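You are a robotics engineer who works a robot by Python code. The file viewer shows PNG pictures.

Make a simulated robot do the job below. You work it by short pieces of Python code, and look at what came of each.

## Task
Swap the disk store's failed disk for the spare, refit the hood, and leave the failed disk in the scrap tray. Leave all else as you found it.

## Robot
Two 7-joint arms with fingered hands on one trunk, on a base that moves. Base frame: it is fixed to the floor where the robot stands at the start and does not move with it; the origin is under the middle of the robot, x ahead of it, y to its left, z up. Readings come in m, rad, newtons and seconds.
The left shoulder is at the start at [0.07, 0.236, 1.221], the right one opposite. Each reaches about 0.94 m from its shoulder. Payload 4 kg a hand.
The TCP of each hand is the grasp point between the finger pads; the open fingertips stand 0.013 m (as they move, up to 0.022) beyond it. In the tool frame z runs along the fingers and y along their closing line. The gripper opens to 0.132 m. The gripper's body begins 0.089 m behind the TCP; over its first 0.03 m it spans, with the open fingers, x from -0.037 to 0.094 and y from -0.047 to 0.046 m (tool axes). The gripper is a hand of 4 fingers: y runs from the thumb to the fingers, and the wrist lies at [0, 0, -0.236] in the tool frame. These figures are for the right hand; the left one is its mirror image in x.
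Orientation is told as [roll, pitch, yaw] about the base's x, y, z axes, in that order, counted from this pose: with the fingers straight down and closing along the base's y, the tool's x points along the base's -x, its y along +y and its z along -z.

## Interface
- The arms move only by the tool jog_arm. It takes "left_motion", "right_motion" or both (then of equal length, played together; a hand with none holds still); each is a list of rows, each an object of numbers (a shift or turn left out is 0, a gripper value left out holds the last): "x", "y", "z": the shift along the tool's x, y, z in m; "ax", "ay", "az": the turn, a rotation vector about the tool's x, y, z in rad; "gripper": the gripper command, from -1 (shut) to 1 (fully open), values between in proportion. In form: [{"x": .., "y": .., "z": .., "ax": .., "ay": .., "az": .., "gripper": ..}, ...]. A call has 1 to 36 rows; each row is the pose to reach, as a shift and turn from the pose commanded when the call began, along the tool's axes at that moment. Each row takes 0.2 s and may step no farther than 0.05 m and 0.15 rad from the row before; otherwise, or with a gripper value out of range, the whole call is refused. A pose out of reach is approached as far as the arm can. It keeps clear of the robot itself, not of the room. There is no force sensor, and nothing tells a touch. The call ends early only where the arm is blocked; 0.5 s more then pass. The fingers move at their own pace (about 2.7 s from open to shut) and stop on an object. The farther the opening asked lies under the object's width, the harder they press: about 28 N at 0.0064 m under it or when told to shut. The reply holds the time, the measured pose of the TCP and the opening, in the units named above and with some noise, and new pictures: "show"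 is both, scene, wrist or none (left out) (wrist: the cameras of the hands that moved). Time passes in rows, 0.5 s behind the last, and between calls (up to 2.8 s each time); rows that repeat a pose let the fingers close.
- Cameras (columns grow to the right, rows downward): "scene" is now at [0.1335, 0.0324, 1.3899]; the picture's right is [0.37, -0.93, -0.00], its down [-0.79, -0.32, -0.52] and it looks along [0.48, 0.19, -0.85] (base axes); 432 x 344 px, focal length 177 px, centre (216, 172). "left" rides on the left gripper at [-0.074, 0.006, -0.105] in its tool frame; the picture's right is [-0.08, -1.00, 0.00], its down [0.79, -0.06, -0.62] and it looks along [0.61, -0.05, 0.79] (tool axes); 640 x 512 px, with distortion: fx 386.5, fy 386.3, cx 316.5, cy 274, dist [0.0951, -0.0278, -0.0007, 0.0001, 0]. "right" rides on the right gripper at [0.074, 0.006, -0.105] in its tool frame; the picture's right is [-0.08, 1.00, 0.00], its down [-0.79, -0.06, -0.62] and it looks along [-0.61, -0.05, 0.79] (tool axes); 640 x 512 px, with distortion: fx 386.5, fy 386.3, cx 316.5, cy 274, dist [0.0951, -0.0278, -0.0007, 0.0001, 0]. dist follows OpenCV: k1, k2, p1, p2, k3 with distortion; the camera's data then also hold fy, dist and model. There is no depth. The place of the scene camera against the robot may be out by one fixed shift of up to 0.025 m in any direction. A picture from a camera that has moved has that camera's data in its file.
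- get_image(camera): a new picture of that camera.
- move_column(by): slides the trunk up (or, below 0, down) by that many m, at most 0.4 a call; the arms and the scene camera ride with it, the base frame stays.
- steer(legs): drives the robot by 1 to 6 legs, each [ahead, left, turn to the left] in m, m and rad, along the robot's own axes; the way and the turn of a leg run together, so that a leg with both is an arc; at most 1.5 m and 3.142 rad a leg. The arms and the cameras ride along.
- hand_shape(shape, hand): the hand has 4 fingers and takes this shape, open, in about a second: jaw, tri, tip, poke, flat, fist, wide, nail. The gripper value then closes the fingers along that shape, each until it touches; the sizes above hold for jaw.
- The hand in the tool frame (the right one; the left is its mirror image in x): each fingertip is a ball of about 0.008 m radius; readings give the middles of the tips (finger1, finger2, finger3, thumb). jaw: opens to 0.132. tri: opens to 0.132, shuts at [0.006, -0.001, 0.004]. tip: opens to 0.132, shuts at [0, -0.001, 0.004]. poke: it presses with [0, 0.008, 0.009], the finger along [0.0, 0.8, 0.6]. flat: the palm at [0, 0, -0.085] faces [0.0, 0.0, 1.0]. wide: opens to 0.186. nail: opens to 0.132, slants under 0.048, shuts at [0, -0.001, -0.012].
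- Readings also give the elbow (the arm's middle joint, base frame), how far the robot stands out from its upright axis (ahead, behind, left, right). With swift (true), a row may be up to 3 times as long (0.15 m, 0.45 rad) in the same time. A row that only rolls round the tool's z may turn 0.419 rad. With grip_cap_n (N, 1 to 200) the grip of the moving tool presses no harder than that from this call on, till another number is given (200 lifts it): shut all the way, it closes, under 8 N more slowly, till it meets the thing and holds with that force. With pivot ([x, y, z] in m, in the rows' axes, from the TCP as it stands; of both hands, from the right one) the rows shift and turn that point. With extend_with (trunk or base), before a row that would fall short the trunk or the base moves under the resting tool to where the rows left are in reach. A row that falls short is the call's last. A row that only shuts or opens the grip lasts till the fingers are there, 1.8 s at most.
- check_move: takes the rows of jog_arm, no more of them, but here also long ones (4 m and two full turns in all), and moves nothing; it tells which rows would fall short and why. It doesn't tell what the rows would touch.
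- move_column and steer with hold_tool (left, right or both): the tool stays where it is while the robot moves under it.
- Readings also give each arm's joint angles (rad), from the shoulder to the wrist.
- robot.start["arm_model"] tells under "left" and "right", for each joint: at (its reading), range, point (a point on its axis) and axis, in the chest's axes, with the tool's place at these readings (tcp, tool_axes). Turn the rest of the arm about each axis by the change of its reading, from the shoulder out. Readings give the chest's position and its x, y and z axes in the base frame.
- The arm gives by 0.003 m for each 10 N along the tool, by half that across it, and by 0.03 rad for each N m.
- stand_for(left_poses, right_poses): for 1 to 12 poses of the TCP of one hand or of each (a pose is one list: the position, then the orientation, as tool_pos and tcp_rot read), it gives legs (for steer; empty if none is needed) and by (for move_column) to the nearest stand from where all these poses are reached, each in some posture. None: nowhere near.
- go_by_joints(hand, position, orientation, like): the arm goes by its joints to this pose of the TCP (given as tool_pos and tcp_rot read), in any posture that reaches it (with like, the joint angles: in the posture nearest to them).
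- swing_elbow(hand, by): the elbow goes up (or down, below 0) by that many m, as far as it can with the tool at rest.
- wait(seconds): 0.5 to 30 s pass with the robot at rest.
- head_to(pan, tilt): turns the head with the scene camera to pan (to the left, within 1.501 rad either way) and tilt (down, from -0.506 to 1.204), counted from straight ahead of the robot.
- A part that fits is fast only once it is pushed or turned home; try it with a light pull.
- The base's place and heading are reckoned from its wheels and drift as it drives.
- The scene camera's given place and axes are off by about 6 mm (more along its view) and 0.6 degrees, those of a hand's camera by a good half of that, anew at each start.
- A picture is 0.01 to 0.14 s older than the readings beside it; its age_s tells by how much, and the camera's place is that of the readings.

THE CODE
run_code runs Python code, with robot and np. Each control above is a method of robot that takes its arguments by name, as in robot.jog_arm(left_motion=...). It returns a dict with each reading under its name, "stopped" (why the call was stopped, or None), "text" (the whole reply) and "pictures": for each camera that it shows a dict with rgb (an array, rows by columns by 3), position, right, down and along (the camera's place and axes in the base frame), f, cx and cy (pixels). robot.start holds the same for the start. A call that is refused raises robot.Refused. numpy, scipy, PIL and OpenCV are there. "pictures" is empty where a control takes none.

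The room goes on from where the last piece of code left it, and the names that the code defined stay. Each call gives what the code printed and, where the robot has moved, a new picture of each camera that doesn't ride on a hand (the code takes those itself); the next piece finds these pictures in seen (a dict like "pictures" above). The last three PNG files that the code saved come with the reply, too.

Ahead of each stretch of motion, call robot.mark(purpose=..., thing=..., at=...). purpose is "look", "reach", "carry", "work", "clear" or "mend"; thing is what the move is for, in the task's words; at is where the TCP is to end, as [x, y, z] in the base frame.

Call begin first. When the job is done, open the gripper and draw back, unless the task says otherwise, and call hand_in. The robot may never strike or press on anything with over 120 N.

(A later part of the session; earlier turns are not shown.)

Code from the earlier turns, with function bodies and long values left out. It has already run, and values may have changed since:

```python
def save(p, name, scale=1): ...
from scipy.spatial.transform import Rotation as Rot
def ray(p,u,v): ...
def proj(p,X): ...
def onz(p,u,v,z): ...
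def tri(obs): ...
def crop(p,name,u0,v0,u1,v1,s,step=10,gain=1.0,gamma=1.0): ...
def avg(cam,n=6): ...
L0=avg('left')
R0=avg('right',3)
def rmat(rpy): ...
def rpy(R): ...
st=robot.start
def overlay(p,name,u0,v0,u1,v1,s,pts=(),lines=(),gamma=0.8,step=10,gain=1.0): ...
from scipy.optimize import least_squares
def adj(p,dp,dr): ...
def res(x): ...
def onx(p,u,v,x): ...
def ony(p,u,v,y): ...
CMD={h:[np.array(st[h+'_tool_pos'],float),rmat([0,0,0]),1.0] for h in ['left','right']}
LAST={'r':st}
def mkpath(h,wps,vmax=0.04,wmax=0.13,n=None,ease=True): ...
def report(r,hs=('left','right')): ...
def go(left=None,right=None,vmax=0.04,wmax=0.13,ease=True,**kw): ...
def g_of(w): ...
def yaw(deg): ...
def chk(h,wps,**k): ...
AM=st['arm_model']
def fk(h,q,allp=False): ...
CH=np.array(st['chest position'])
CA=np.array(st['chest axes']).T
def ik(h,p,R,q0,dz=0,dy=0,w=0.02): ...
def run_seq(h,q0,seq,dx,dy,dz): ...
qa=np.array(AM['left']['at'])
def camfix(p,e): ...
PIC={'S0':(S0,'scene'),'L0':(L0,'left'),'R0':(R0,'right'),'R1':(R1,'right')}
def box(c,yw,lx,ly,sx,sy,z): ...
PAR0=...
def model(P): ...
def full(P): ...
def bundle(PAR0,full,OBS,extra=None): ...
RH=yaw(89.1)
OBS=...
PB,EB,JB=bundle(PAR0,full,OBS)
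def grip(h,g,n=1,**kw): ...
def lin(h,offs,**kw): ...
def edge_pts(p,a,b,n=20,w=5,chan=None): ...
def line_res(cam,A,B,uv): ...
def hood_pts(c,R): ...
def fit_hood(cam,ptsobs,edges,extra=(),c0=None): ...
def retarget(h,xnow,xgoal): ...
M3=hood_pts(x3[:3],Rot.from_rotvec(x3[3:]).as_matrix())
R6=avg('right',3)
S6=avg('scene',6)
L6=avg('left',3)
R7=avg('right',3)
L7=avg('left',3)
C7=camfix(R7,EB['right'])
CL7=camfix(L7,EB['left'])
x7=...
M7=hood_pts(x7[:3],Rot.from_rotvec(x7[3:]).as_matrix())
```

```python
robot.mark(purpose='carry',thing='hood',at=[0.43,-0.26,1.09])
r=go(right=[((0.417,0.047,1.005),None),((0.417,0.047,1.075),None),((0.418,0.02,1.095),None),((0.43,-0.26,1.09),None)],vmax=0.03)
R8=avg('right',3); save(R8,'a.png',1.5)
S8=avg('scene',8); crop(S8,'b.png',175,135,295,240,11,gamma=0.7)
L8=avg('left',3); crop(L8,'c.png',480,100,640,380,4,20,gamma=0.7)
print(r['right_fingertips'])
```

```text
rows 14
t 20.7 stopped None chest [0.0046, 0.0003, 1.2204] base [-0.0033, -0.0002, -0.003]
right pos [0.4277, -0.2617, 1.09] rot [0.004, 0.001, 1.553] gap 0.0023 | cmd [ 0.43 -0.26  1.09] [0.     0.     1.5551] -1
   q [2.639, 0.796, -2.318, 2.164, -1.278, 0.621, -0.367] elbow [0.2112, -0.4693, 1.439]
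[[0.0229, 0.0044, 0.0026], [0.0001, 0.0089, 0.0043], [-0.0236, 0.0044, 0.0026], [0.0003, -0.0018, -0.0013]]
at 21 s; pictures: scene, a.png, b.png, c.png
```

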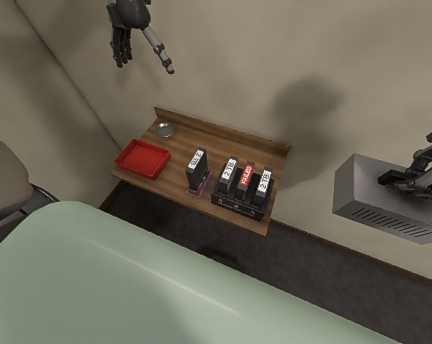

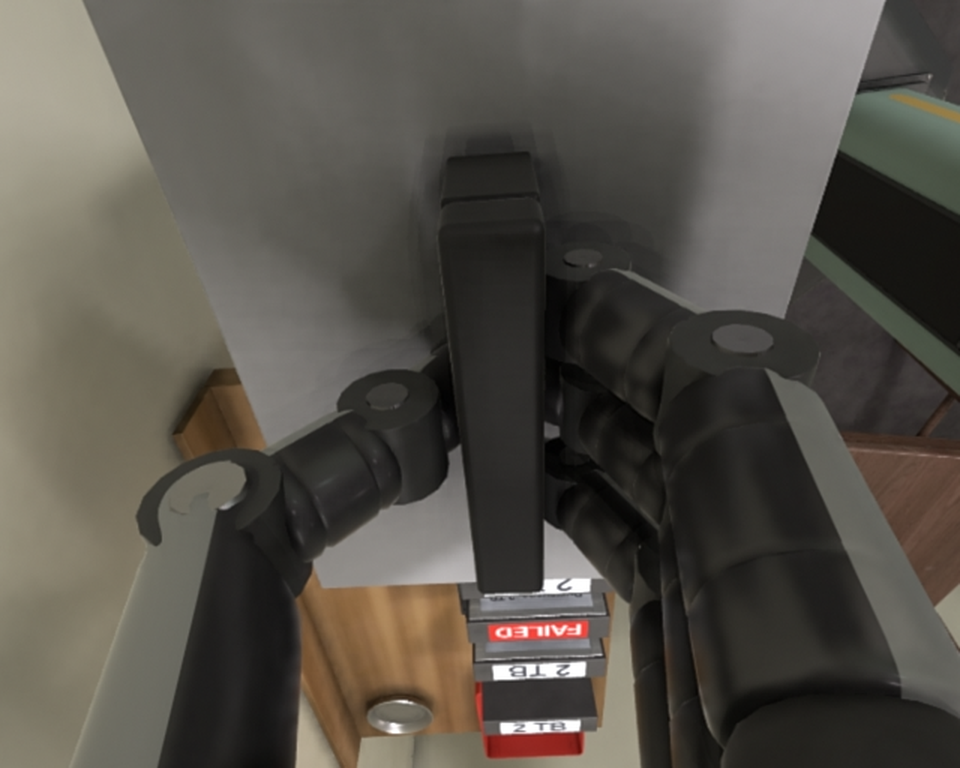

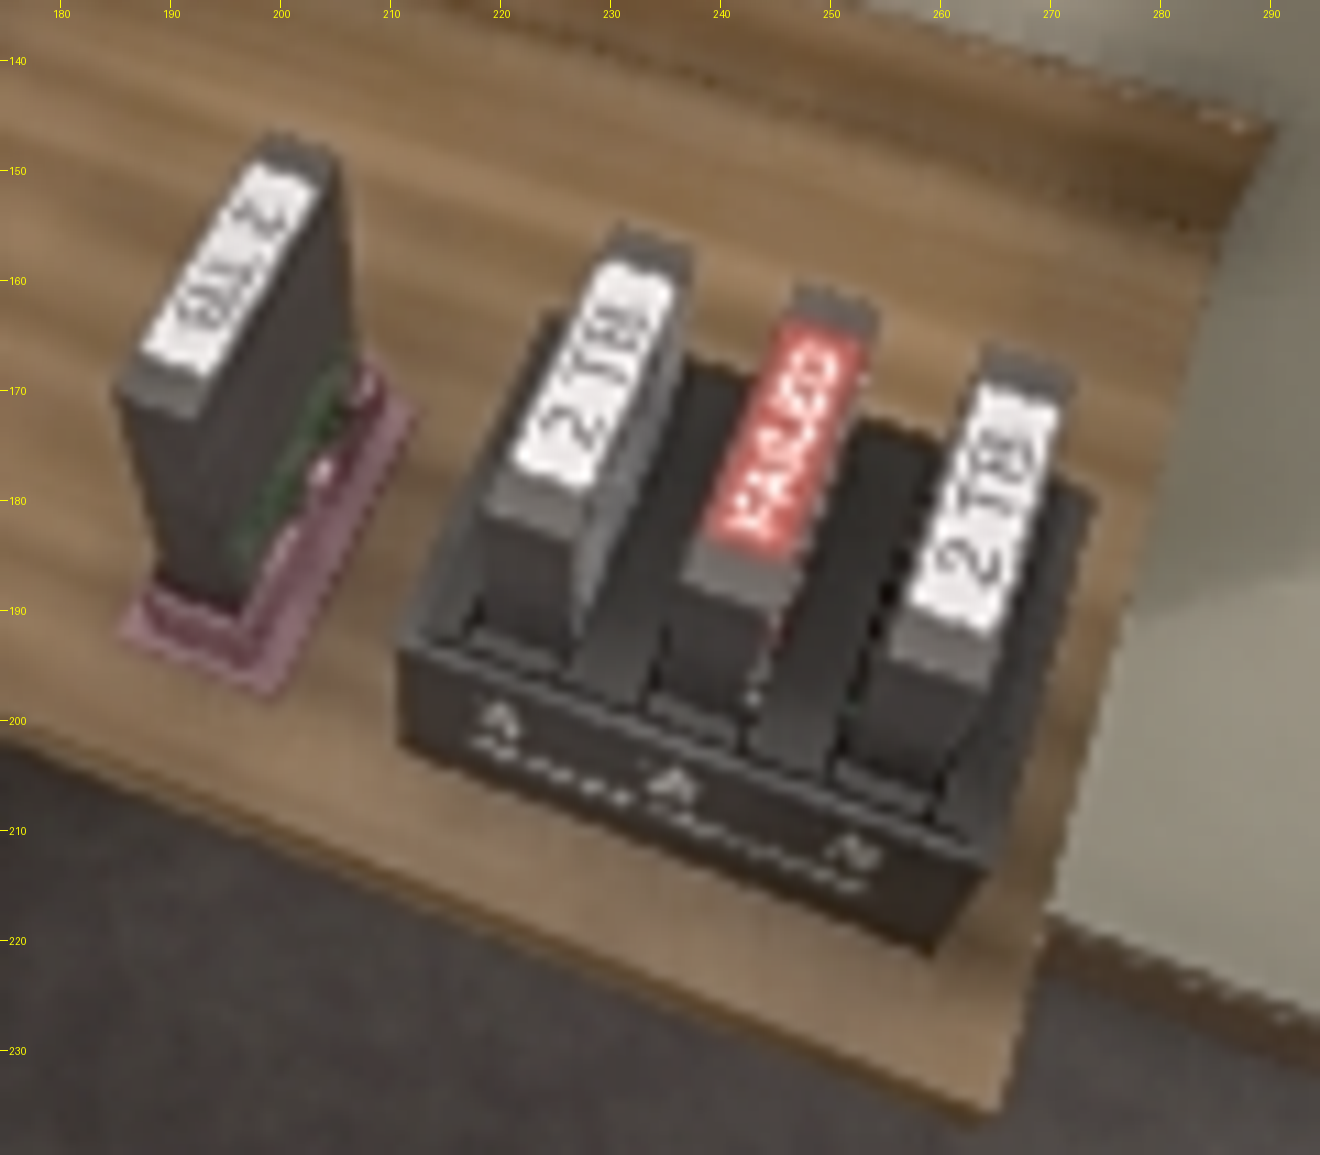

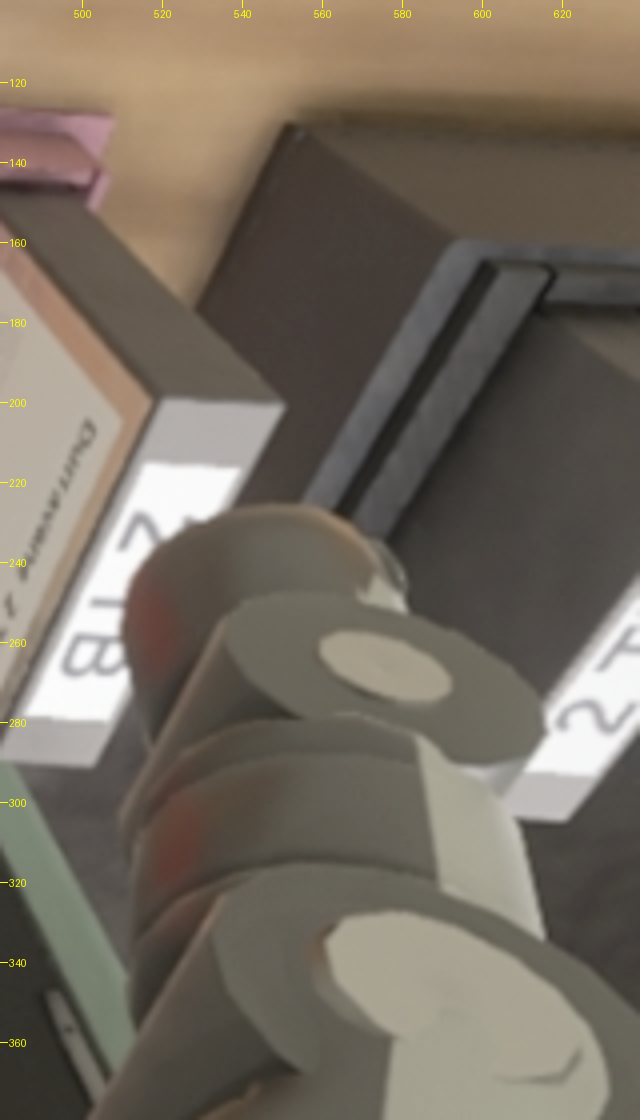

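```python
def toolcam(h):
    s=1 if h=='right' else -1
    p=R0 if h=='right' else L0
    Rt=rmat(st[h+'_tcp_rot']); q=dict(p); q['position']=np.array([0.074*s,0.006,-0.105])
    for k in ['right','down','along']: q[k]=Rt.T@p[k]
    return q
TC=camfix(toolcam('right'),EB['right'])
data={'0.132':dict(tD=(60,274),tP=(46,352),fD=(607,165),fP=(645,240)),
'0.079':dict(tD=(125.5,271),tP=(26,358),fD=(544,169.5),fP=(640,240)),
'0.047':dict(tD=(167.5,267),tP=(50,348),fD=(487,167),fP=(597,234.5)),
'0.013':dict(tD=(226.7,262),tP=(104.7,331),fD=(420,169.5),fP=(526,228))}
for g,d in data.items():
    print(g,{k:np.round(onx(TC,*uv,0.0095 if k[0]=='t' else 0.0325)[1:],4).tolist() for k,uv in d.items()})
CS8=camfix(S8,EB['scene']); C8=camfix(R8,EB['right']); CL8=camfix(L8,EB['left'])
print(tri([(CS8,218.5,180.3),(CL8,605,303)]),tri([(CS8,227.3,183.3),(CL8,621,305)]))
for zz in [0.945,0.95,0.955]:
  print(zz)
  for nm,c in {'d1':[(218.5,180.3),(227.3,183.3),(237.5,157.5),(230,155)],'d2':[(236.3,187),(244.7,190),(254.5,162.7),(247,160.3)],'d3':[(255,194),(263.7,197),(272.3,168.5),(264,165.7)]}.items():
    X=np.array([onz(CS8,u,v,zz) for u,v in c]); print('  ',nm,X.mean(0),np.linalg.norm(X[0]-X[3]),np.linalg.norm(X[0]-X[1]))
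```

```text
0.132 {'tD': [-0.0751, -0.0104], 'tP': [-0.0622, -0.041], 'fD': [0.0708, -0.0123], 'fP': [0.0599, -0.0434]}
0.079 {'tD': [-0.056, -0.0108], 'tP': [-0.0659, -0.0424], 'fD': [0.0572, -0.0117], 'fP': [0.0592, -0.0433]}
0.047 {'tD': [-0.044, -0.01], 'tP': [-0.062, -0.0398], 'fD': [0.0455, -0.0074], 'fP': [0.0537, -0.0407]}
0.013 {'tD': [-0.0265, -0.0093], 'tP': [-0.0514, -0.0353], 'fD': [0.0293, -0.0054], 'fP': [0.043, -0.0368]}
(array([0.365 , 0.1126, 0.9595]), [0.0039, 0.0039]) (array([0.3633, 0.0892, 0.9564]), [0.0006, 0.0006])
0.945
   d1 [0.4199 0.1043 0.945 ] 0.10113256423160209 0.02775710770545302
   d2 [0.419  0.0483 0.945 ] 0.10281068130238866 0.025508376158899587
   d3 [ 0.4179 -0.0078  0.945 ] 0.1039808487278163 0.025161523936658808
0.95
   d1 [0.4168 0.1034 0.95  ] 0.10003868511529967 0.02745687878632448
   d2 [0.4159 0.0481 0.95  ] 0.10169865118564049 0.02523247017171325
   d3 [ 0.4148 -0.0074  0.95  ] 0.10285616174115705 0.024889369603603217
0.955
   d1 [0.4137 0.1026 0.955 ] 0.09894480599899727 0.027156649867195924
   d2 [0.4128 0.0479 0.955 ] 0.1005866210688924 0.024956564184526908
   d3 [ 0.4117 -0.007   0.955 ] 0.10173147475449781 0.024617215270547613
at 21 s; pictures: none, as the robot has not moved
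```

```python
def iks(h,p,R,q0,n=7):
    # solutions over the elbow's swivel, by pinning joint 3
    rg=np.array(AM[h]['range']); pc=CA.T@(np.array(p)-CH); Rc=CA.T@R
    for q3 in np.linspace(q0[2]-0.45,q0[2]+0.45,n):
        def f(q):
            P_,Rt=fk(h,q); return np.r_[(P_-pc)*10,Rot.from_matrix(Rt@Rc.T).as_rotvec()*3,q[2]-q3]
        s=least_squares(f,q0); q=s.x
        print('   ',np.round(q,2),'margin',round(np.minimum(q-rg[:,0],rg[:,1]-q).min(),2),'elbow',np.round(CH+CA@fk(h,q,True)[2][3],2), round(s.cost,5))
for p in [(0.412,0.048,1.09),(0.412,0.048,0.93)]:
    print(p,-91); iks('left',p,yaw(-91),np.array([2.3,0.3,-1.9,2.0,-1.1,0.6,-2.9]))
for p in [(0.414,0.214,1.09),(0.414,0.214,0.925)]:
    print(p,269); iks('left',p,yaw(269),np.array([2.5,0.6,-2.2,2.1,-1.1,0.6,2.9]))
for p in [(0.42,0.44,1.0),(0.42,0.44,0.925)]:
    print(p,89); iks('left',p,yaw(89),np.array([2.5,1.2,-2.3,2.0,-1.3,0.3,-1.0]))
```

```text
(0.412, 0.048, 1.09) -91
    [ 2.74  0.15 -2.35  2.09 -0.55  0.77 -2.84] margin 0.16 elbow [0.23 0.26 1.53] 0.0
    [ 2.62  0.23 -2.2   2.08 -0.78  0.74 -2.91] margin 0.09 elbow [0.26 0.29 1.51] 0.0
    [ 2.5   0.3  -2.05  2.06 -0.99  0.7  -2.97] margin 0.03 elbow [0.28 0.31 1.48] 0.0
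    [ 2.37  0.34 -1.9   2.04 -1.18  0.65 -3.02] margin -0.02 elbow [0.31 0.32 1.46] 0.0
    [ 2.24  0.36 -1.75  2.02 -1.35  0.59 -3.06] margin -0.06 elbow [0.34 0.33 1.43] 0.0
    [ 2.12  0.37 -1.6   2.01 -1.51  0.53 -3.09] margin -0.09 elbow [0.36 0.33 1.39] 0.0
    [ 1.99  0.36 -1.45  1.98 -1.66  0.47 -3.11] margin -0.19 elbow [0.37 0.33 1.36] 0.0
(0.412, 0.048, 0.93) -91
    [ 2.32  0.1  -2.35  2.12 -0.65  0.34 -2.85] margin 0.15 elbow [0.34 0.25 1.44] 0.0
    [ 2.19  0.2  -2.2   2.11 -0.86  0.3  -2.91] margin 0.09 elbow [0.36 0.28 1.41] 0.0
    [ 2.06  0.28 -2.05  2.09 -1.05  0.25 -2.96] margin 0.04 elbow [0.38 0.3  1.37] 0.0
    [ 1.93  0.33 -1.9   2.08 -1.22  0.2  -3.  ] margin 0.0 elbow [0.39 0.32 1.33] 0.0
    [ 1.8   0.36 -1.75  2.06 -1.38  0.14 -3.03] margin -0.03 elbow [0.4  0.33 1.29] 0.0
    [ 1.67  0.37 -1.6   2.04 -1.53  0.08 -3.05] margin -0.07 elbow [0.4  0.33 1.25] 0.0
    [ 1.54  0.36 -1.45  2.03 -1.68  0.02 -3.07] margin -0.22 elbow [0.41 0.33 1.21] 0.0
(0.414, 0.214, 1.09) 269
    [ 2.88  0.46 -2.65  2.23 -0.73  0.73  3.01] margin -0.08 elbow [0.18 0.37 1.52] 0.0
    [ 2.79  0.57 -2.5   2.22 -0.92  0.7   2.97] margin 0.04 elbow [0.2  0.41 1.5 ] 0.0
    [ 2.68  0.65 -2.35  2.21 -1.09  0.67  2.93] margin 0.07 elbow [0.22 0.43 1.47] 0.0
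    [ 2.58  0.72 -2.2   2.2  -1.23  0.63  2.91] margin 0.09 elbow [0.23 0.45 1.45] 0.0
    [ 2.46  0.77 -2.05  2.19 -1.36  0.6   2.89] margin 0.1 elbow [0.25 0.46 1.42] 0.0
    [ 2.35  0.8  -1.9   2.18 -1.48  0.57  2.87] margin -0.01 elbow [0.26 0.46 1.4 ] 0.0
    [ 2.23  0.82 -1.75  2.17 -1.58  0.54  2.86] margin -0.12 elbow [0.28 0.47 1.38] 0.0
(0.414, 0.214, 0.925) 269
    [ 2.42  0.48 -2.65  2.27 -0.69  0.24  3.04] margin -0.08 elbow [0.3  0.38 1.44] 0.0
    [ 2.33  0.6  -2.5   2.26 -0.87  0.22  3.  ] margin -0.0 elbow [0.3  0.42 1.41] 0.0
    [ 2.23  0.69 -2.35  2.26 -1.02  0.19  2.98] margin 0.03 elbow [0.31 0.44 1.38] 0.0
    [ 2.12  0.76 -2.2   2.25 -1.15  0.17  2.95] margin 0.05 elbow [0.31 0.46 1.35] 0.0
    [ 2.01  0.81 -2.05  2.24 -1.27  0.14  2.94] margin 0.07 elbow [0.31 0.47 1.32] 0.0
    [ 1.89  0.84 -1.9   2.23 -1.37  0.11  2.92] margin 0.08 elbow [0.31 0.47 1.29] 0.0
    [ 1.77  0.86 -1.75  2.23 -1.47  0.09  2.91] margin -0.0 elbow [0.32 0.48 1.27] 0.0
(0.42, 0.44, 1.0) 89
    [ 2.75  1.14 -2.75  2.02 -1.36  0.34 -0.94] margin -0.18 elbow [0.16 0.55 1.35] 0.0
    [ 2.66  1.2  -2.6   2.   -1.46  0.31 -0.96] margin -0.03 elbow [0.16 0.55 1.33] 0.0
    [ 2.55  1.25 -2.45  1.99 -1.53  0.27 -0.97] margin -0.07 elbow [0.16 0.56 1.31] 0.0
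    [ 2.44  1.28 -2.3   1.99 -1.59  0.25 -0.97] margin -0.12 elbow [0.16 0.56 1.3 ] 0.0
    [ 2.32  1.31 -2.15  1.98 -1.64  0.22 -0.98] margin -0.17 elbow [0.17 0.56 1.29] 0.0
    [ 2.2   1.32 -2.    1.97 -1.68  0.2  -0.98] margin -0.22 elbow [0.17 0.57 1.28] 0.0
    [ 2.07  1.33 -1.85  1.97 -1.72  0.18 -0.99] margin -0.26 elbow [0.17 0.57 1.27] 0.0
(0.42, 0.44, 0.925) 89
    [ 2.56  1.18 -2.75  2.01 -1.23  0.2  -0.92] margin -0.18 elbow [0.17 0.55 1.32] 0.0
    [ 2.46  1.24 -2.6   2.   -1.32  0.16 -0.94] margin -0.03 elbow [0.17 0.56 1.3 ] 0.0
    [ 2.36  1.29 -2.45  2.   -1.38  0.14 -0.96] margin 0.08 elbow [0.17 0.56 1.29] 0.0
    [ 2.24  1.32 -2.3   1.99 -1.44  0.11 -0.97] margin 0.03 elbow [0.17 0.57 1.27] 0.0
    [ 2.12  1.34 -2.15  1.98 -1.48  0.09 -0.98] margin -0.02 elbow [0.17 0.57 1.26] 0.0
    [ 1.99  1.35 -2.    1.98 -1.52  0.08 -0.98] margin -0.06 elbow [0.17 0.57 1.25] 0.0
    [ 1.87  1.36 -1.85  1.97 -1.56  0.06 -0.99] margin -0.09 elbow [0.17 0.57 1.24] 0.0
at 21 s; pictures: none, as the robot has not moved
```

```python
seq=[((0.412,0.048,1.09),yaw(-91)),((0.412,0.048,0.93),yaw(-91)),((0.412,0.048,1.095),yaw(-91)),((0.414,0.214,1.095),yaw(-45)),((0.42,0.33,1.05),yaw(0)),((0.42,0.43,0.98),yaw(50)),((0.42,0.44,0.925),yaw(89)),((0.42,0.44,1.0),yaw(89)),((0.414,0.214,1.0),yaw(89)),((0.414,0.214,0.92),yaw(89)),((0.414,0.214,1.09),yaw(89)),((0.412,0.13,1.1),yaw(0)),((0.412,0.048,1.09),yaw(-91))]
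for dz in [0,0.06,0.12,0.18]:
    m,qs=run_seq('left',[2.6,0.23,-2.2,2.08,-0.8,0.7,-2.9],seq,0,0,dz); print(dz,m,np.round(qs[0],2))
    print('   R',run_seq('right',LAST['r']['right_joint angles'],[((0.43,-0.26,1.09),RH),((0.412,0.047,1.09),RH),((0.412,0.047,0.98),RH)],0,0,dz)[0])
for dz in [0.12]:
    m,qs=run_seq('left',[2.6,0.23,-2.2,2.08,-0.8,0.7,-2.9],seq,0,0,dz); qb=qs[0]
    for t in np.linspace(0,1,11):
        p,R,ps=fk('left',qa+(qb-qa)*t,True); o=CH+[0,0,dz]
        print('   ',np.round(o+CA@p,3),np.round(np.degrees(rpy(CA@R))),'elbow',np.round(o+CA@ps[3],2),'wrist',np.round(o+CA@ps[5],2))
```

```text
0 [ 0.14  0.15  0.13  0.27  0.1   0.    0.05 -0.    0.25  0.26  0.29  0.33
  0.14] [ 2.7   0.18 -2.3   2.09 -0.63  0.76 -2.87]
   R [0.22 0.38 0.43]
0.06 [0.16 0.12 0.16 0.26 0.14 0.07 0.18 0.01 0.26 0.32 0.26 0.3  0.16] [ 2.57  0.15 -2.31  2.13 -0.63  0.6  -2.85]
   R [0.25 0.38 0.4 ]
0.12 [0.15 0.07 0.15 0.24 0.2  0.2  0.3  0.14 0.29 0.35 0.25 0.29 0.15] [ 2.41  0.13 -2.32  2.13 -0.66  0.43 -2.85]
   R [0.27 0.36 0.38]
0.18 [0.13 0.02 0.13 0.27 0.27 0.29 0.32 0.28 0.31 0.4  0.28 0.31 0.12] [ 2.24  0.11 -2.34  2.11 -0.69  0.28 -2.87]
   R [0.28 0.33 0.37]
    [0.532 0.403 1.269] [ 0. -0. -0.] elbow [0.23 0.42 1.59] wrist [0.53 0.4  1.51]
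    [0.484 0.501 1.268] [-8. -7. 10.] elbow [0.14 0.49 1.57] wrist [0.45 0.53 1.5 ]
    [0.45  0.531 1.218] [-21.  -9.  16.] elbow [0.08 0.54 1.5 ] wrist [0.39 0.6  1.44]
    [0.453 0.489 1.154] [-34. -11.  15.] elbow [0.07 0.57 1.42] wrist [0.38 0.61 1.35]
    [0.482 0.388 1.115] [-46. -14.   9.] elbow [0.1  0.58 1.34] wrist [0.42 0.55 1.27]
    [0.506 0.252 1.115] [-54. -19.  -3.] elbow [0.16 0.57 1.3 ] wrist [0.47 0.45 1.25]
    [0.498 0.116 1.138] [-54. -27. -20.] elbow [0.25 0.53 1.29] wrist [0.5  0.32 1.26]
    [0.455 0.012 1.152] [-45. -32. -42.] elbow [0.32 0.48 1.34] wrist [0.5  0.19 1.29]
    [ 0.405 -0.038  1.138] [-29. -29. -65.] elbow [0.36 0.41 1.41] wrist [0.47 0.1  1.32]
    [ 0.385 -0.024  1.105] [-13. -17. -83.] elbow [0.36 0.34 1.5 ] wrist [0.43 0.05 1.32]
    [0.412 0.048 1.09 ] [  0.   0. -91.] elbow [0.32 0.26 1.59] wrist [0.41 0.05 1.33]
at 21 s; pictures: none, as the robot has not moved
```

```python
robot.mark(purpose='reach',thing='failed disk',at=[0.412,0.048,0.93])
r=robot.move_column(by=0.09); 
for h in CMD: CMD[h][0]=CMD[h][0]+[0,0,0.09]
report(r)
r=robot.hand_shape(shape='tip',hand='left'); report(r,['left']); print(r['left_fingertips'])
RL=yaw(-90.9)
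qb,e,er,m=ik('left',(0.412,0.048,1.06),RL,np.array([2.4,0.17,-2.28,2.1,-0.7,0.45,-2.87]),0.09); print(qb,e,m)
for t in np.linspace(0,1,11):
    p,R,ps=fk('left',np.array(r['left_joint angles'])*(1-t)+qb*t,True); print(np.round(CH+[0,0,0.09]+CA@p,3),end=' ')
```

```text
t 22.4 stopped None chest [0.0054, 0.0008, 1.3113] base [-0.0033, -0.0002, -0.003]
left pos [0.5373, 0.403, 1.2355] rot [-0.002, 0.003, 0.001] gap 0.1316 | cmd [0.5366 0.404  1.2354] [0. 0. 0.] 1.0
   q [-0.469, 2.557, 0.384, 1.536, -1.248, 0.85, -2.592] elbow [0.2304, 0.4165, 1.561]
right pos [0.4281, -0.2623, 1.1788] rot [0.004, -0.001, 1.553] gap 0.002 | cmd [ 0.43 -0.26  1.18] [0.     0.     1.5551] -1
   q [2.642, 0.791, -2.325, 2.164, -1.271, 0.623, -0.363] elbow [0.2132, -0.4661, 1.5307]
t 23.3 stopped None chest [0.0049, 0.0009, 1.3114] base [-0.0033, -0.0002, -0.003]
left pos [0.5368, 0.4033, 1.2357] rot [-0.002, 0.002, 0.001] gap 0.1317 | cmd [0.5366 0.404  1.2354] [0. 0. 0.] 1.0
   q [-0.468, 2.555, 0.382, 1.538, -1.248, 0.85, -2.592] elbow [0.2304, 0.4146, 1.5616]
[[-0.0232, 0.0999, -0.0101], [-0.0001, 0.0743, 0.0048], [0.0229, 0.1002, -0.0102], [-0.0001, -0.0761, 0.003]]
[ 2.4121  0.1325 -2.3202  2.1348 -0.6584  0.4339 -2.8478] 5.1702002209304666e-05 0.1541512071362896
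[0.532 0.404 1.238] [0.483 0.502 1.237] [0.449 0.532 1.187] [0.452 0.49  1.123] [0.482 0.388 1.084] [0.506 0.253 1.084] [0.497 0.116 1.107] [0.455 0.011 1.122] [ 0.405 -0.038  1.108] [ 0.385 -0.024  1.075] [0.412 0.048 1.06 ]
at 23 s; pictures: scene
```

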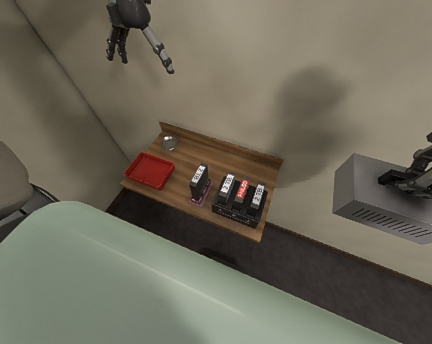

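```python
tgt=np.array([0.412,0.048,1.08])
qb,e,er,m=ik('left',tgt,RL,qb,0.09)
r=robot.go_by_joints(hand='left',position=tgt.tolist(),orientation=rpy(RL).tolist(),like=qb.tolist())
CMD['left'][0]=tgt; CMD['left'][1]=RL; LAST['r']=r; report(r); print(r['text'][:300])
L9=avg('left',4); save(L9,'a.png',2)
R9=avg('right',2); save(R9,'b.png',1)
```

```text
t 30.7 stopped None chest [0.005, -0.0021, 1.3109] base [-0.0033, -0.0002, -0.003]
left pos [0.4125, 0.048, 1.0791] rot [-0.002, -0.003, -1.582] gap 0.1317 | cmd [0.412 0.048 1.08 ] [ 0.      0.     -1.5865] 1.0
   q [2.45, 0.168, -2.286, 2.149, -0.686, 0.476, -2.845] elbow [0.3075, 0.2693, 1.5632]
right pos [0.4282, -0.2634, 1.18] rot [0.004, -0.001, 1.553] gap 0.0013 | cmd [ 0.43 -0.26  1.18] [0.     0.     1.5551] -1
   q [2.644, 0.792, -2.323, 2.164, -1.272, 0.625, -0.365] elbow [0.2119, -0.4654, 1.5295]
clock: 30.7
left_tool_pos: [0.4125, 0.048, 1.0791]
left_tcp_rot: [-0.002, -0.003, -1.582]
left_finger_gap: 0.1317
left_shape: tip
left_fingertips: [[-0.0234, 0.103, -0.0126], [-0.0001, 0.0743, 0.0048], [0.0225, 0.1033, -0.0117], [0.0002, -0.0754, 0.004]]
left_joint angles: [2.45, 0.168, -2.286, 2.14
at 31 s; pictures: scene, a.png, b.png
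```

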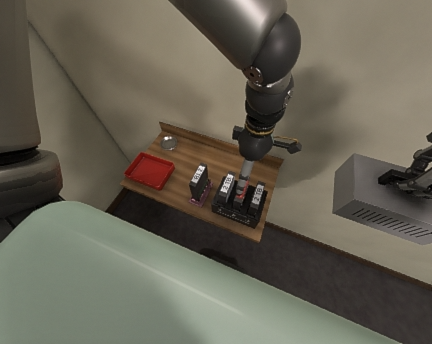

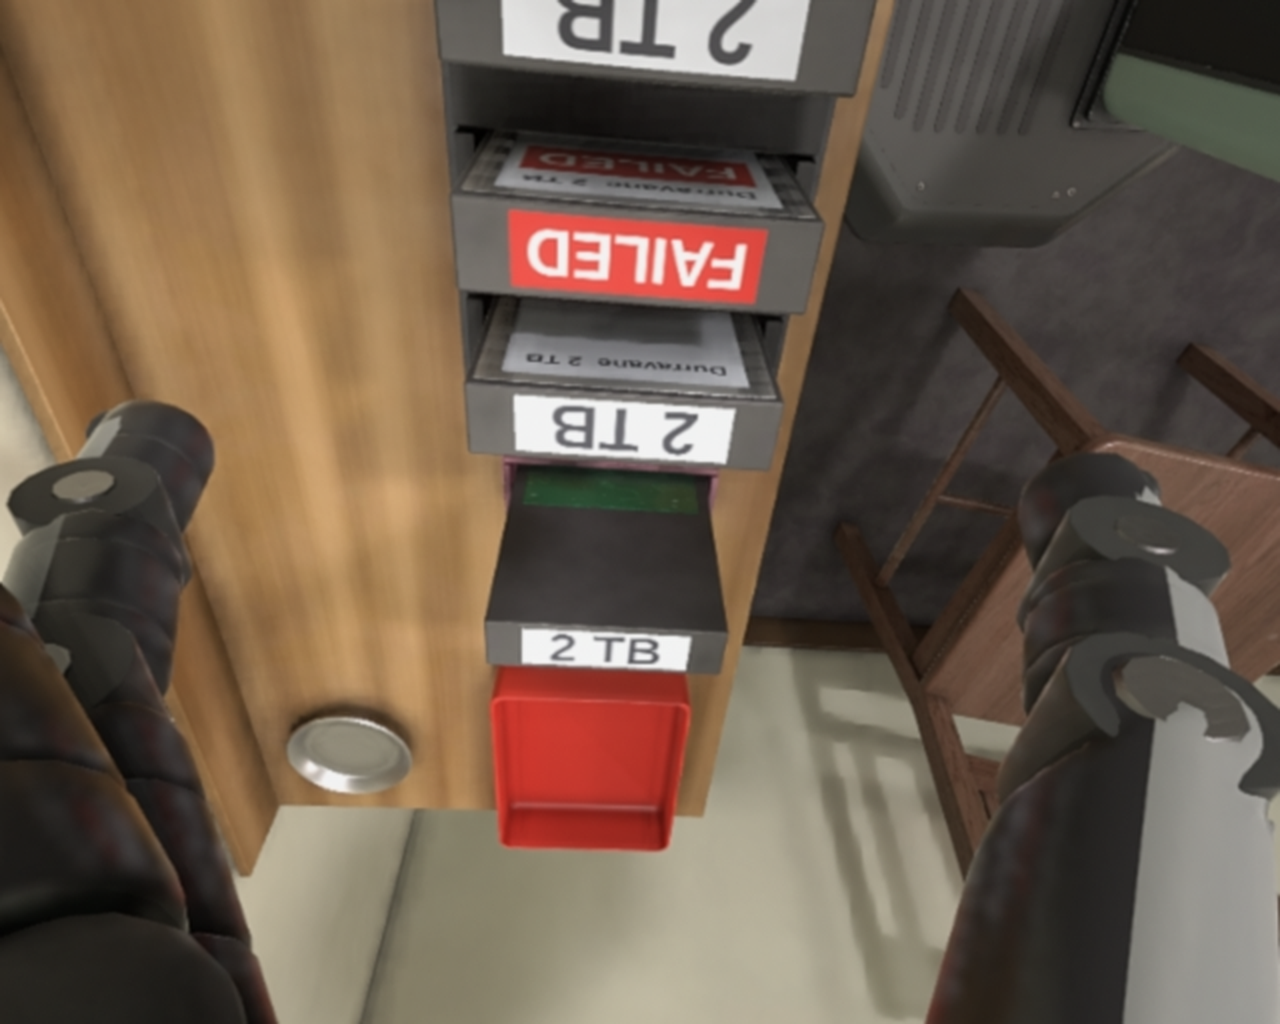

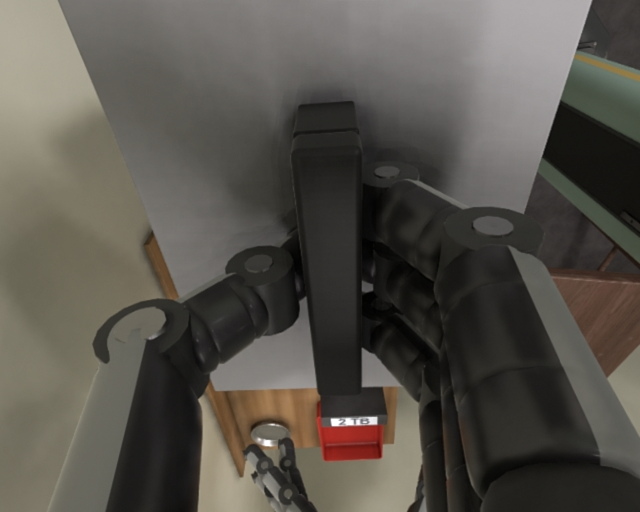

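```python
crop(L9,'a.png',205,0,445,170,6,10,gain=1.4,gamma=.7)
crop(L9,'b.png',215,140,415,350,6,10,gain=1.4,gamma=.7)
crop(L9,'c.png',110,320,380,450,5,10,gain=1.2,gamma=.8)
```

```text
at 31 s; pictures: a.png, b.png, c.png
```

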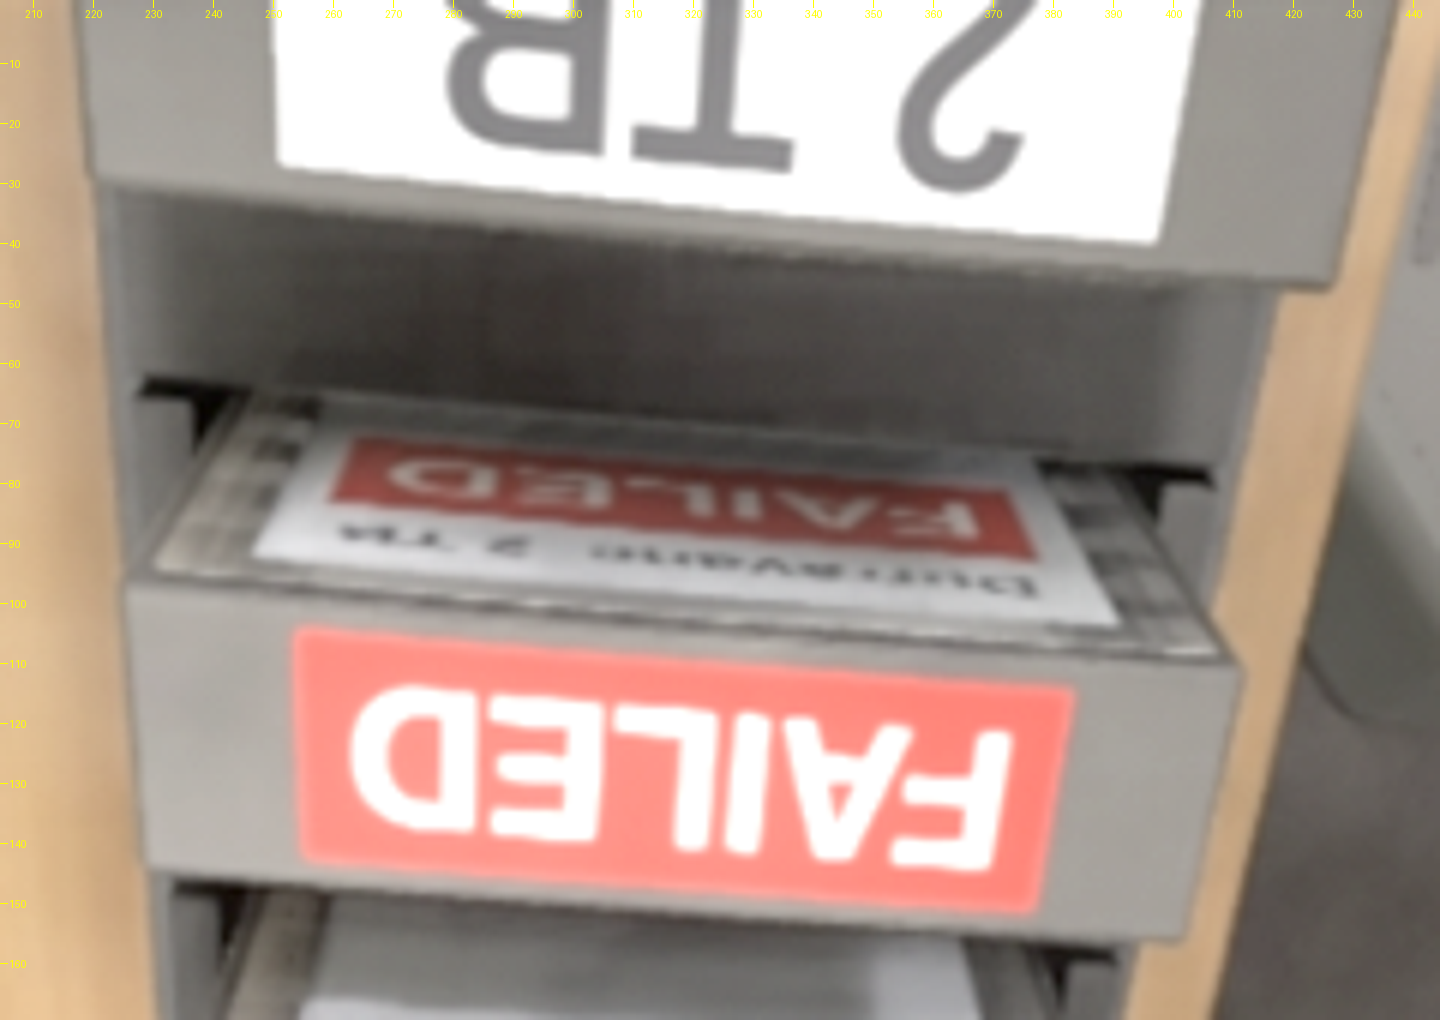

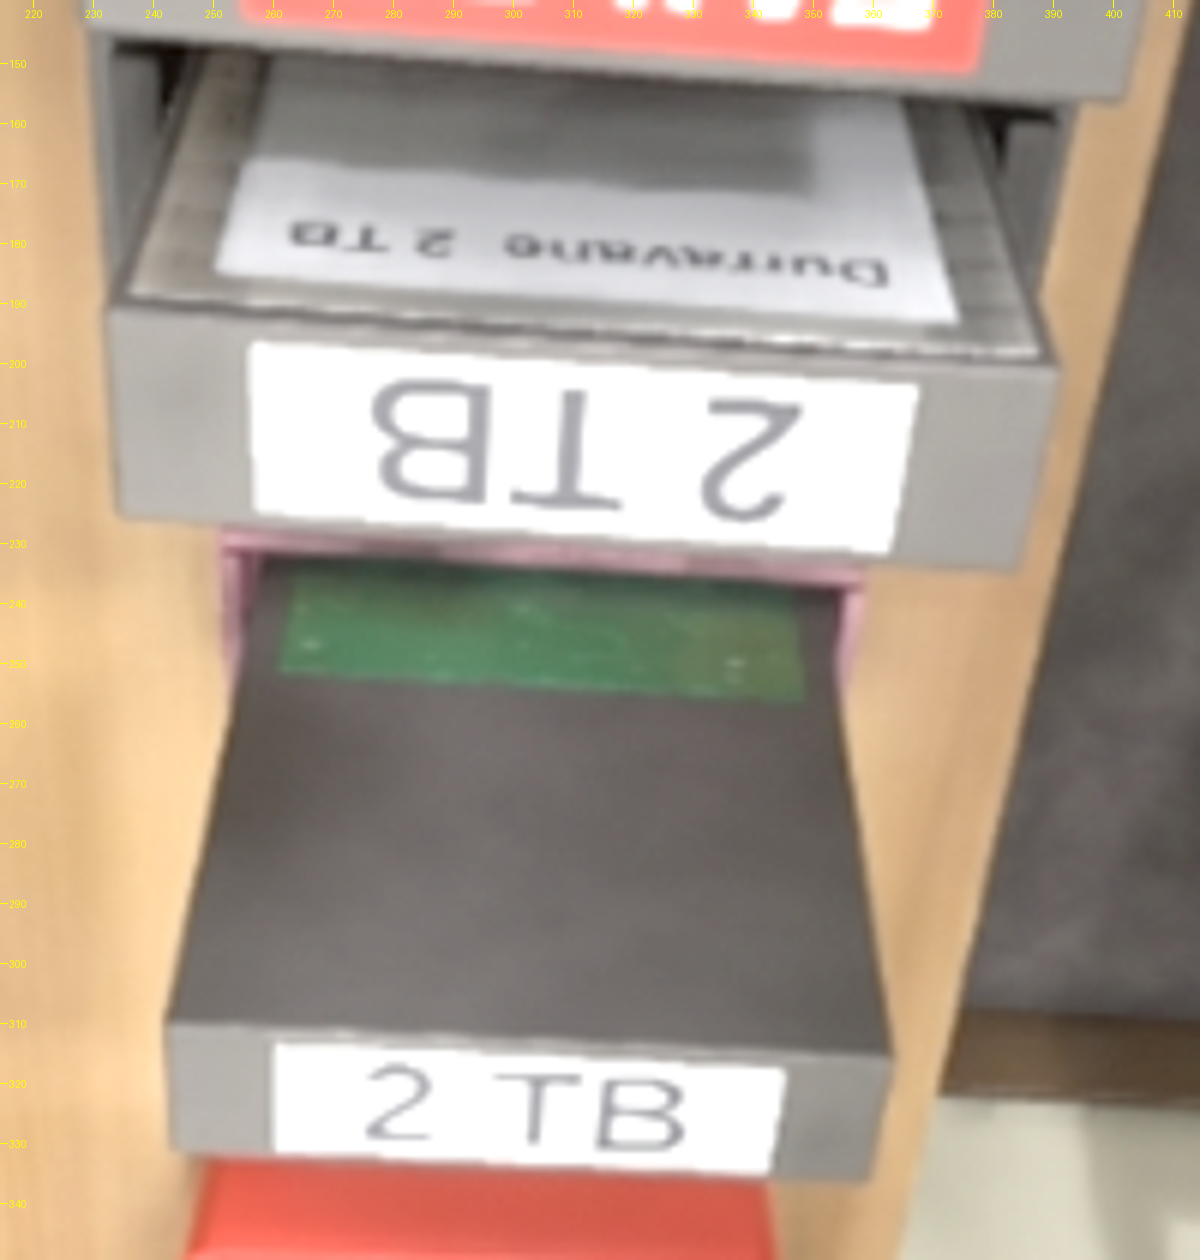

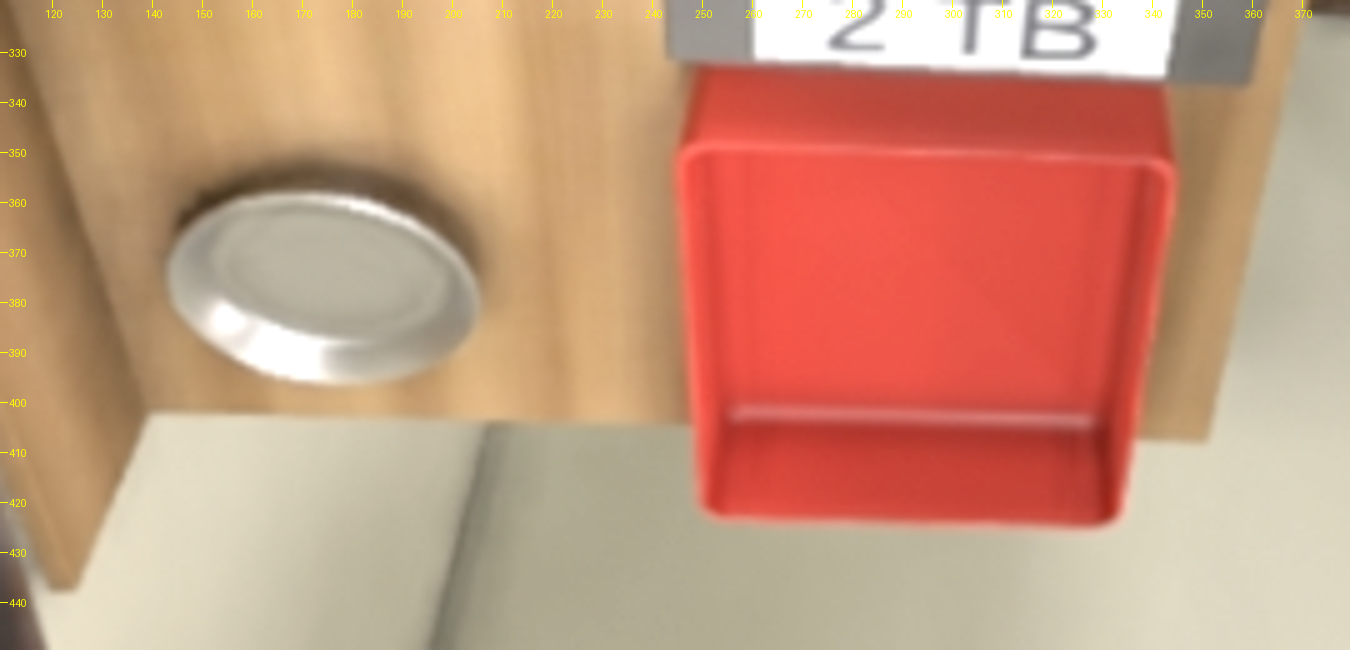

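```python
PIC['L9']=(L9,'left'); PIC['S8']=(S8,'scene'); PIC['L8']=(L8,'left')
PAR0.update(PB)
PAR0.update(dict(DW=0.1016,DT=0.0261,ez=0.956,e1x=0.413,e1y=0.103,e2x=0.412,e2y=0.048,e3x=0.411,e3y=-0.007,eyaw=-0.016,trx=0.42,try_=0.468,trlx=0.136,trly=0.182,trz=0.83,tryaw=0))
def full2(P):
    M=full(P)
    for n,(sx,sy) in dict(NR=(-1,-1),NL=(-1,1),FR=(1,-1),FL=(1,1)).items():
        M['disk'+n]=box((P['dx'],P['dy']),P['dyaw'],P['DW'],P['DT'],sx,sy,P['dz'])
        for i in '123': M['e'+i+n]=box((P['e'+i+'x'],P['e'+i+'y']),P['eyaw'],P['DW'],P['DT'],sx,sy,P['ez'])
        M['tray'+n]=box((P['trx'],P['try_']),P['tryaw'],P['trlx'],P['trly'],sx,sy,P['trz'])
    return M
OBS+=[('e3FL','L9',219.5,30.3),('e3NL','L9',426.3,48),('e2FR','L9',225,96.3),('e2NR','L9',411.7,110),('e2FL','L9',228.7,143.8),('e2NL','L9',401.7,156.3),
('e1FR','L9',232.3,190.8),('e1NR','L9',390.8,200.5),('e1FL','L9',234,225.8),('e1NL','L9',384.3,234.5),
('diskFR','L9',241.8,309.8),('diskNR','L9',363.2,315.5),('diskFL','L9',243,331),('diskNL','L9',359.3,336.3),('tNL','L9',351,408),('tFL','L9',139.3,402),
('e1NL','S8',218.5,180.3),('e1NR','S8',227.3,183.3),('e1FR','S8',237.5,157.5),('e1FL','S8',230,155),('e2NL','S8',236.3,187),('e2NR','S8',244.7,190),('e2FR','S8',254.5,162.7),('e2FL','S8',247,160.3),
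('e3NL','S8',255,194),('e3NR','S8',263.7,197),('e3FR','S8',272.3,168.5),('e3FL','S8',264,165.7),('diskFL','S8',198,146.3),('diskNL','S8',185,169.7),('tNR','S8',265.3,235.5),
('e1NR','L8',621,305),('diskFL','L8',519.5,199.3),('diskFR','L8',551.5,200.8),('storeFL','L8',550.5,130),
('trayFR','L9',245,347.5),('trayNR','L9',345,351),('trayFL','L9',249,423),('trayNL','L9',333.5,425.5),('trayFL','L0',156.5,104),('trayFR','L0',338,119),('trayNR','L0',325,231),('trayNL','L0',177.5,221.5)]
PB,EB,JB=bundle(PAR0,full2,OBS)
CL9=camfix(L9,EB['left']+JB['L9'])
for zz in (0.885,0.89,0.895): print(zz,[onz(CL9,u,v,zz) for u,v in [(229,62),(406,77.5),(236,66),(398,80.5)]])
```

```text
{'zt': (0.7998, 0.0021), 'hx': (0.4106, 0.0008), 'hy': (0.047, 0.0007), 'hyaw': (-0.0152, 0.0027), 'hlx': (0.1277, 0.0006), 'hly': (0.1801, 0.0009), 'hz': (0.9664, 0.0014), 'hzb': (0.8857, 0.0018), 'bw': (0.0152, 0.0002), 'bl': (0.0891, 0.0006), 'bz': (1.0021, 0.0013), 'dx': (0.4133, 0.0007), 'dy': (0.2124, 0.0007), 'dyaw': (-0.0098, 0.0049), 'dz': (0.9501, 0.0014), 'slx': (0.1281, 0.001), 'sly': (0.1782, 0.0012), 'tNLx': (0.3196, 0.0012), 'tNLy': (0.5661, 0.0019), 'tNRx': (0.3102, 0.0011), 'tNRy': (-0.071, 0.0011), 'tFRx': (0.6565, 0.0014), 'tFRy': (-0.0755, 0.0013), 'tFLx': (0.6695, 0.0018), 'tFLy': (0.5603, 0.0026), 'DW': (0.1003, 0.0005), 'DT': (0.0254, 0.0003), 'ez': (0.959, 0.0015), 'e1x': (0.4118, 0.0008), 'e1y': (0.1019, 0.0008), 'e2x': (0.411, 0.0009), 'e2y': (0.0478, 0.0008), 'e3x': (0.4104, 0.001), 'e3y': (-0.006, 0.0009), 'eyaw': (-0.0086, 0.0036), 'trx': (0.4185, 0.0009), 'try_': (0.4649, 0.0013), 'trlx': (0.1328, 0.0009), 'trly': (0.1785, 0.0011), 'trz': (0.8383, 0.002), 'tryaw': (-0.0011, 0.0044)}
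{'scene': array([ 0.0012, -0.0043, -0.0139,  0.0083, -0.0017,  0.0008]), 'left': array([ 0.0003,  0.0014,  0.0045, -0.0051,  0.0013,  0.0039]), 'right': array([ 0.0001, -0.0015, -0.0001, -0.0005,  0.004 , -0.0003])}
rms 0.5292986640563649 []
0.885 [array([0.4708, 0.0332, 0.885 ]), array([0.3506, 0.0349, 0.885 ]), array([0.4663, 0.0352, 0.885 ]), array([0.3557, 0.037 , 0.885 ])]
0.89 [array([0.4699, 0.0322, 0.89  ]), array([0.3517, 0.0339, 0.89  ]), array([0.4655, 0.0342, 0.89  ]), array([0.3567, 0.036 , 0.89  ])]
0.895 [array([0.469 , 0.0313, 0.895 ]), array([0.3528, 0.0329, 0.895 ]), array([0.4647, 0.0332, 0.895 ]), array([0.3578, 0.0349, 0.895 ])]
at 31 s; pictures: none, as the robot has not moved
```

```python
RL=yaw(-90.7)
robot.mark(purpose='reach',thing='failed disk',at=[0.4115,0.0478,0.932])
r=go(left=[((0.4115,0.0478,0.932),RL,g_of(0.122))],vmax=0.03)
print(r['left_fingertips'])
L10=avg('left',4); save(L10,'a.png',2)
```

```text
rows 6
t 32.4 stopped None chest [0.0052, -0.0022, 1.3111] base [-0.0033, -0.0002, -0.003]
left pos [0.4105, 0.047, 0.9323] rot [-0.001, 0.004, -1.583] gap 0.1202 | cmd [0.4115 0.0478 0.932 ] [ 0.     0.    -1.583] 0.848
   q [2.115, 0.024, -2.433, 2.07, -0.613, 0.147, -2.857] elbow [0.3802, 0.222, 1.4682]
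[[-0.0233, 0.1007, -0.0098], [-0.0008, 0.0682, 0.0057], [0.0226, 0.1015, -0.0095], [-0.0005, -0.0697, 0.0037]]
at 32 s; pictures: scene, a.png
```

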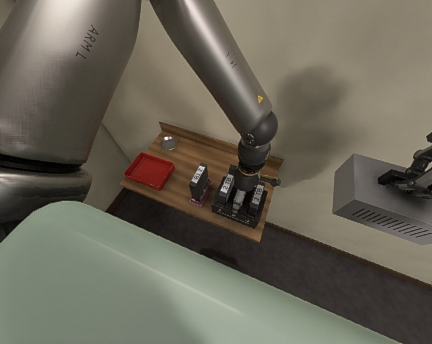

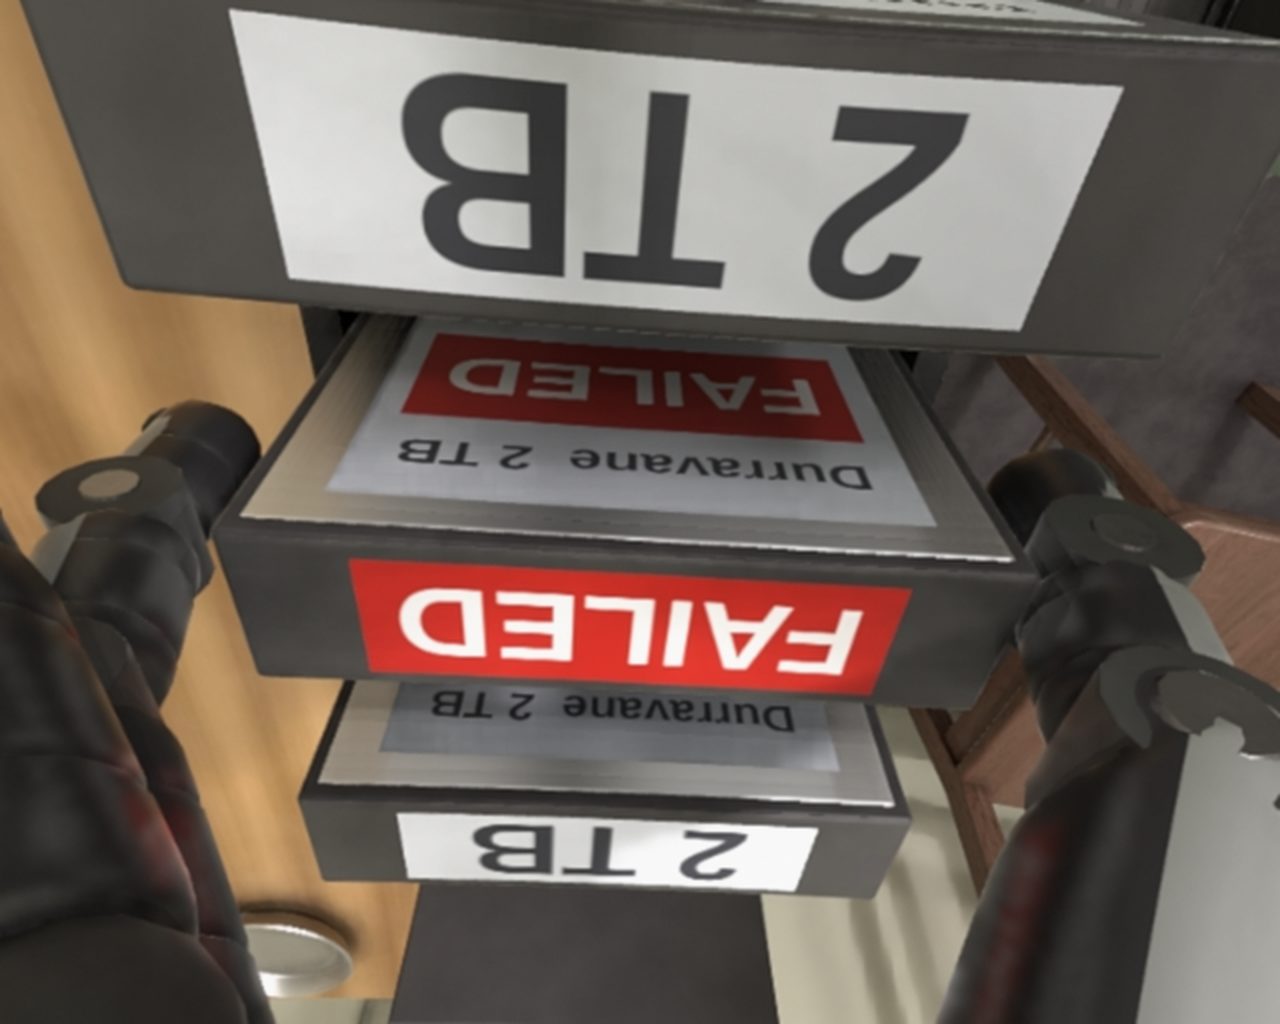

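```python
PIC['L10']=(L10,'left')
OBS+=[('e2FR','L10',105.5,265),('e2FL','L10',129,337),('e2NL','L10',484,355),('e1FR','L10',149.5,398.5),('e1NR','L10',455,408.5),('e1FL','L10',161,440),('e1NL','L10',435.5,449),('e3FL','L10',62,143),('e3NL','L10',579.5,178.5)]
PAR0.update(PB)
PB,EB,JB=bundle(PAR0,full2,OBS)
CL10=camfix(L10,EB['left']+JB['L10'])
r=LAST['r']; Rt=rmat(r['left_tcp_rot']); tp=[np.array(r['left_tool_pos'])+Rt@np.array(t) for t in r['left_fingertips']]; print(tp, JB['L10'])
M=full2(PB)
overlay(CL10,'a.png',0,130,640,470,2,tp,[(M['e2'+a],M['e2'+b]) for a,b in [('FR','NR'),('NR','NL'),('NL','FL'),('FL','FR')]],gamma=.6,step=50)
```

```text
{'zt': (0.799, 0.0018), 'hx': (0.4104, 0.0008), 'hy': (0.0466, 0.0007), 'hyaw': (-0.0145, 0.0027), 'hlx': (0.1278, 0.0006), 'hly': (0.1803, 0.0008), 'hz': (0.9662, 0.0013), 'hzb': (0.8853, 0.0017), 'bw': (0.0153, 0.0002), 'bl': (0.0892, 0.0006), 'bz': (1.002, 0.0013), 'dx': (0.413, 0.0006), 'dy': (0.2124, 0.0006), 'dyaw': (-0.0091, 0.0048), 'dz': (0.9497, 0.0013), 'slx': (0.1284, 0.001), 'sly': (0.1784, 0.0012), 'tNLx': (0.3188, 0.0012), 'tNLy': (0.5668, 0.0017), 'tNRx': (0.3099, 0.0011), 'tNRy': (-0.0716, 0.001), 'tFRx': (0.6562, 0.0014), 'tFRy': (-0.0753, 0.0012), 'tFLx': (0.6692, 0.0016), 'tFLy': (0.5607, 0.0024), 'DW': (0.1006, 0.0004), 'DT': (0.0254, 0.0002), 'ez': (0.9587, 0.0013), 'e1x': (0.4115, 0.0007), 'e1y': (0.1014, 0.0007), 'e2x': (0.4109, 0.0008), 'e2y': (0.0474, 0.0008), 'e3x': (0.4103, 0.0009), 'e3y': (-0.0068, 0.0008), 'eyaw': (-0.0091, 0.003), 'trx': (0.4179, 0.0009), 'try_': (0.4656, 0.001), 'trlx': (0.1332, 0.0009), 'trly': (0.1791, 0.001), 'trz': (0.8373, 0.0017), 'tryaw': (-0.0003, 0.0044)}
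{'scene': array([ 0.002 , -0.0047, -0.0145,  0.0068, -0.0028,  0.0006]), 'left': array([-0.0006,  0.0018,  0.0041, -0.0048,  0.0023,  0.0035]), 'right': array([ 0.0001, -0.0018, -0.0004, -0.0001,  0.0046, -0.0008])}
rms 0.5570415176686863 []
[array([0.5109, 0.0224, 0.9419]), array([0.4787, 0.0454, 0.9265]), array([0.5123, 0.0683, 0.9418]), array([0.3408, 0.0474, 0.9287])] [-0.0006  0.0008  0.0002 -0.0008 -0.0004 -0.0001]
at 32 s; pictures: a.png
```

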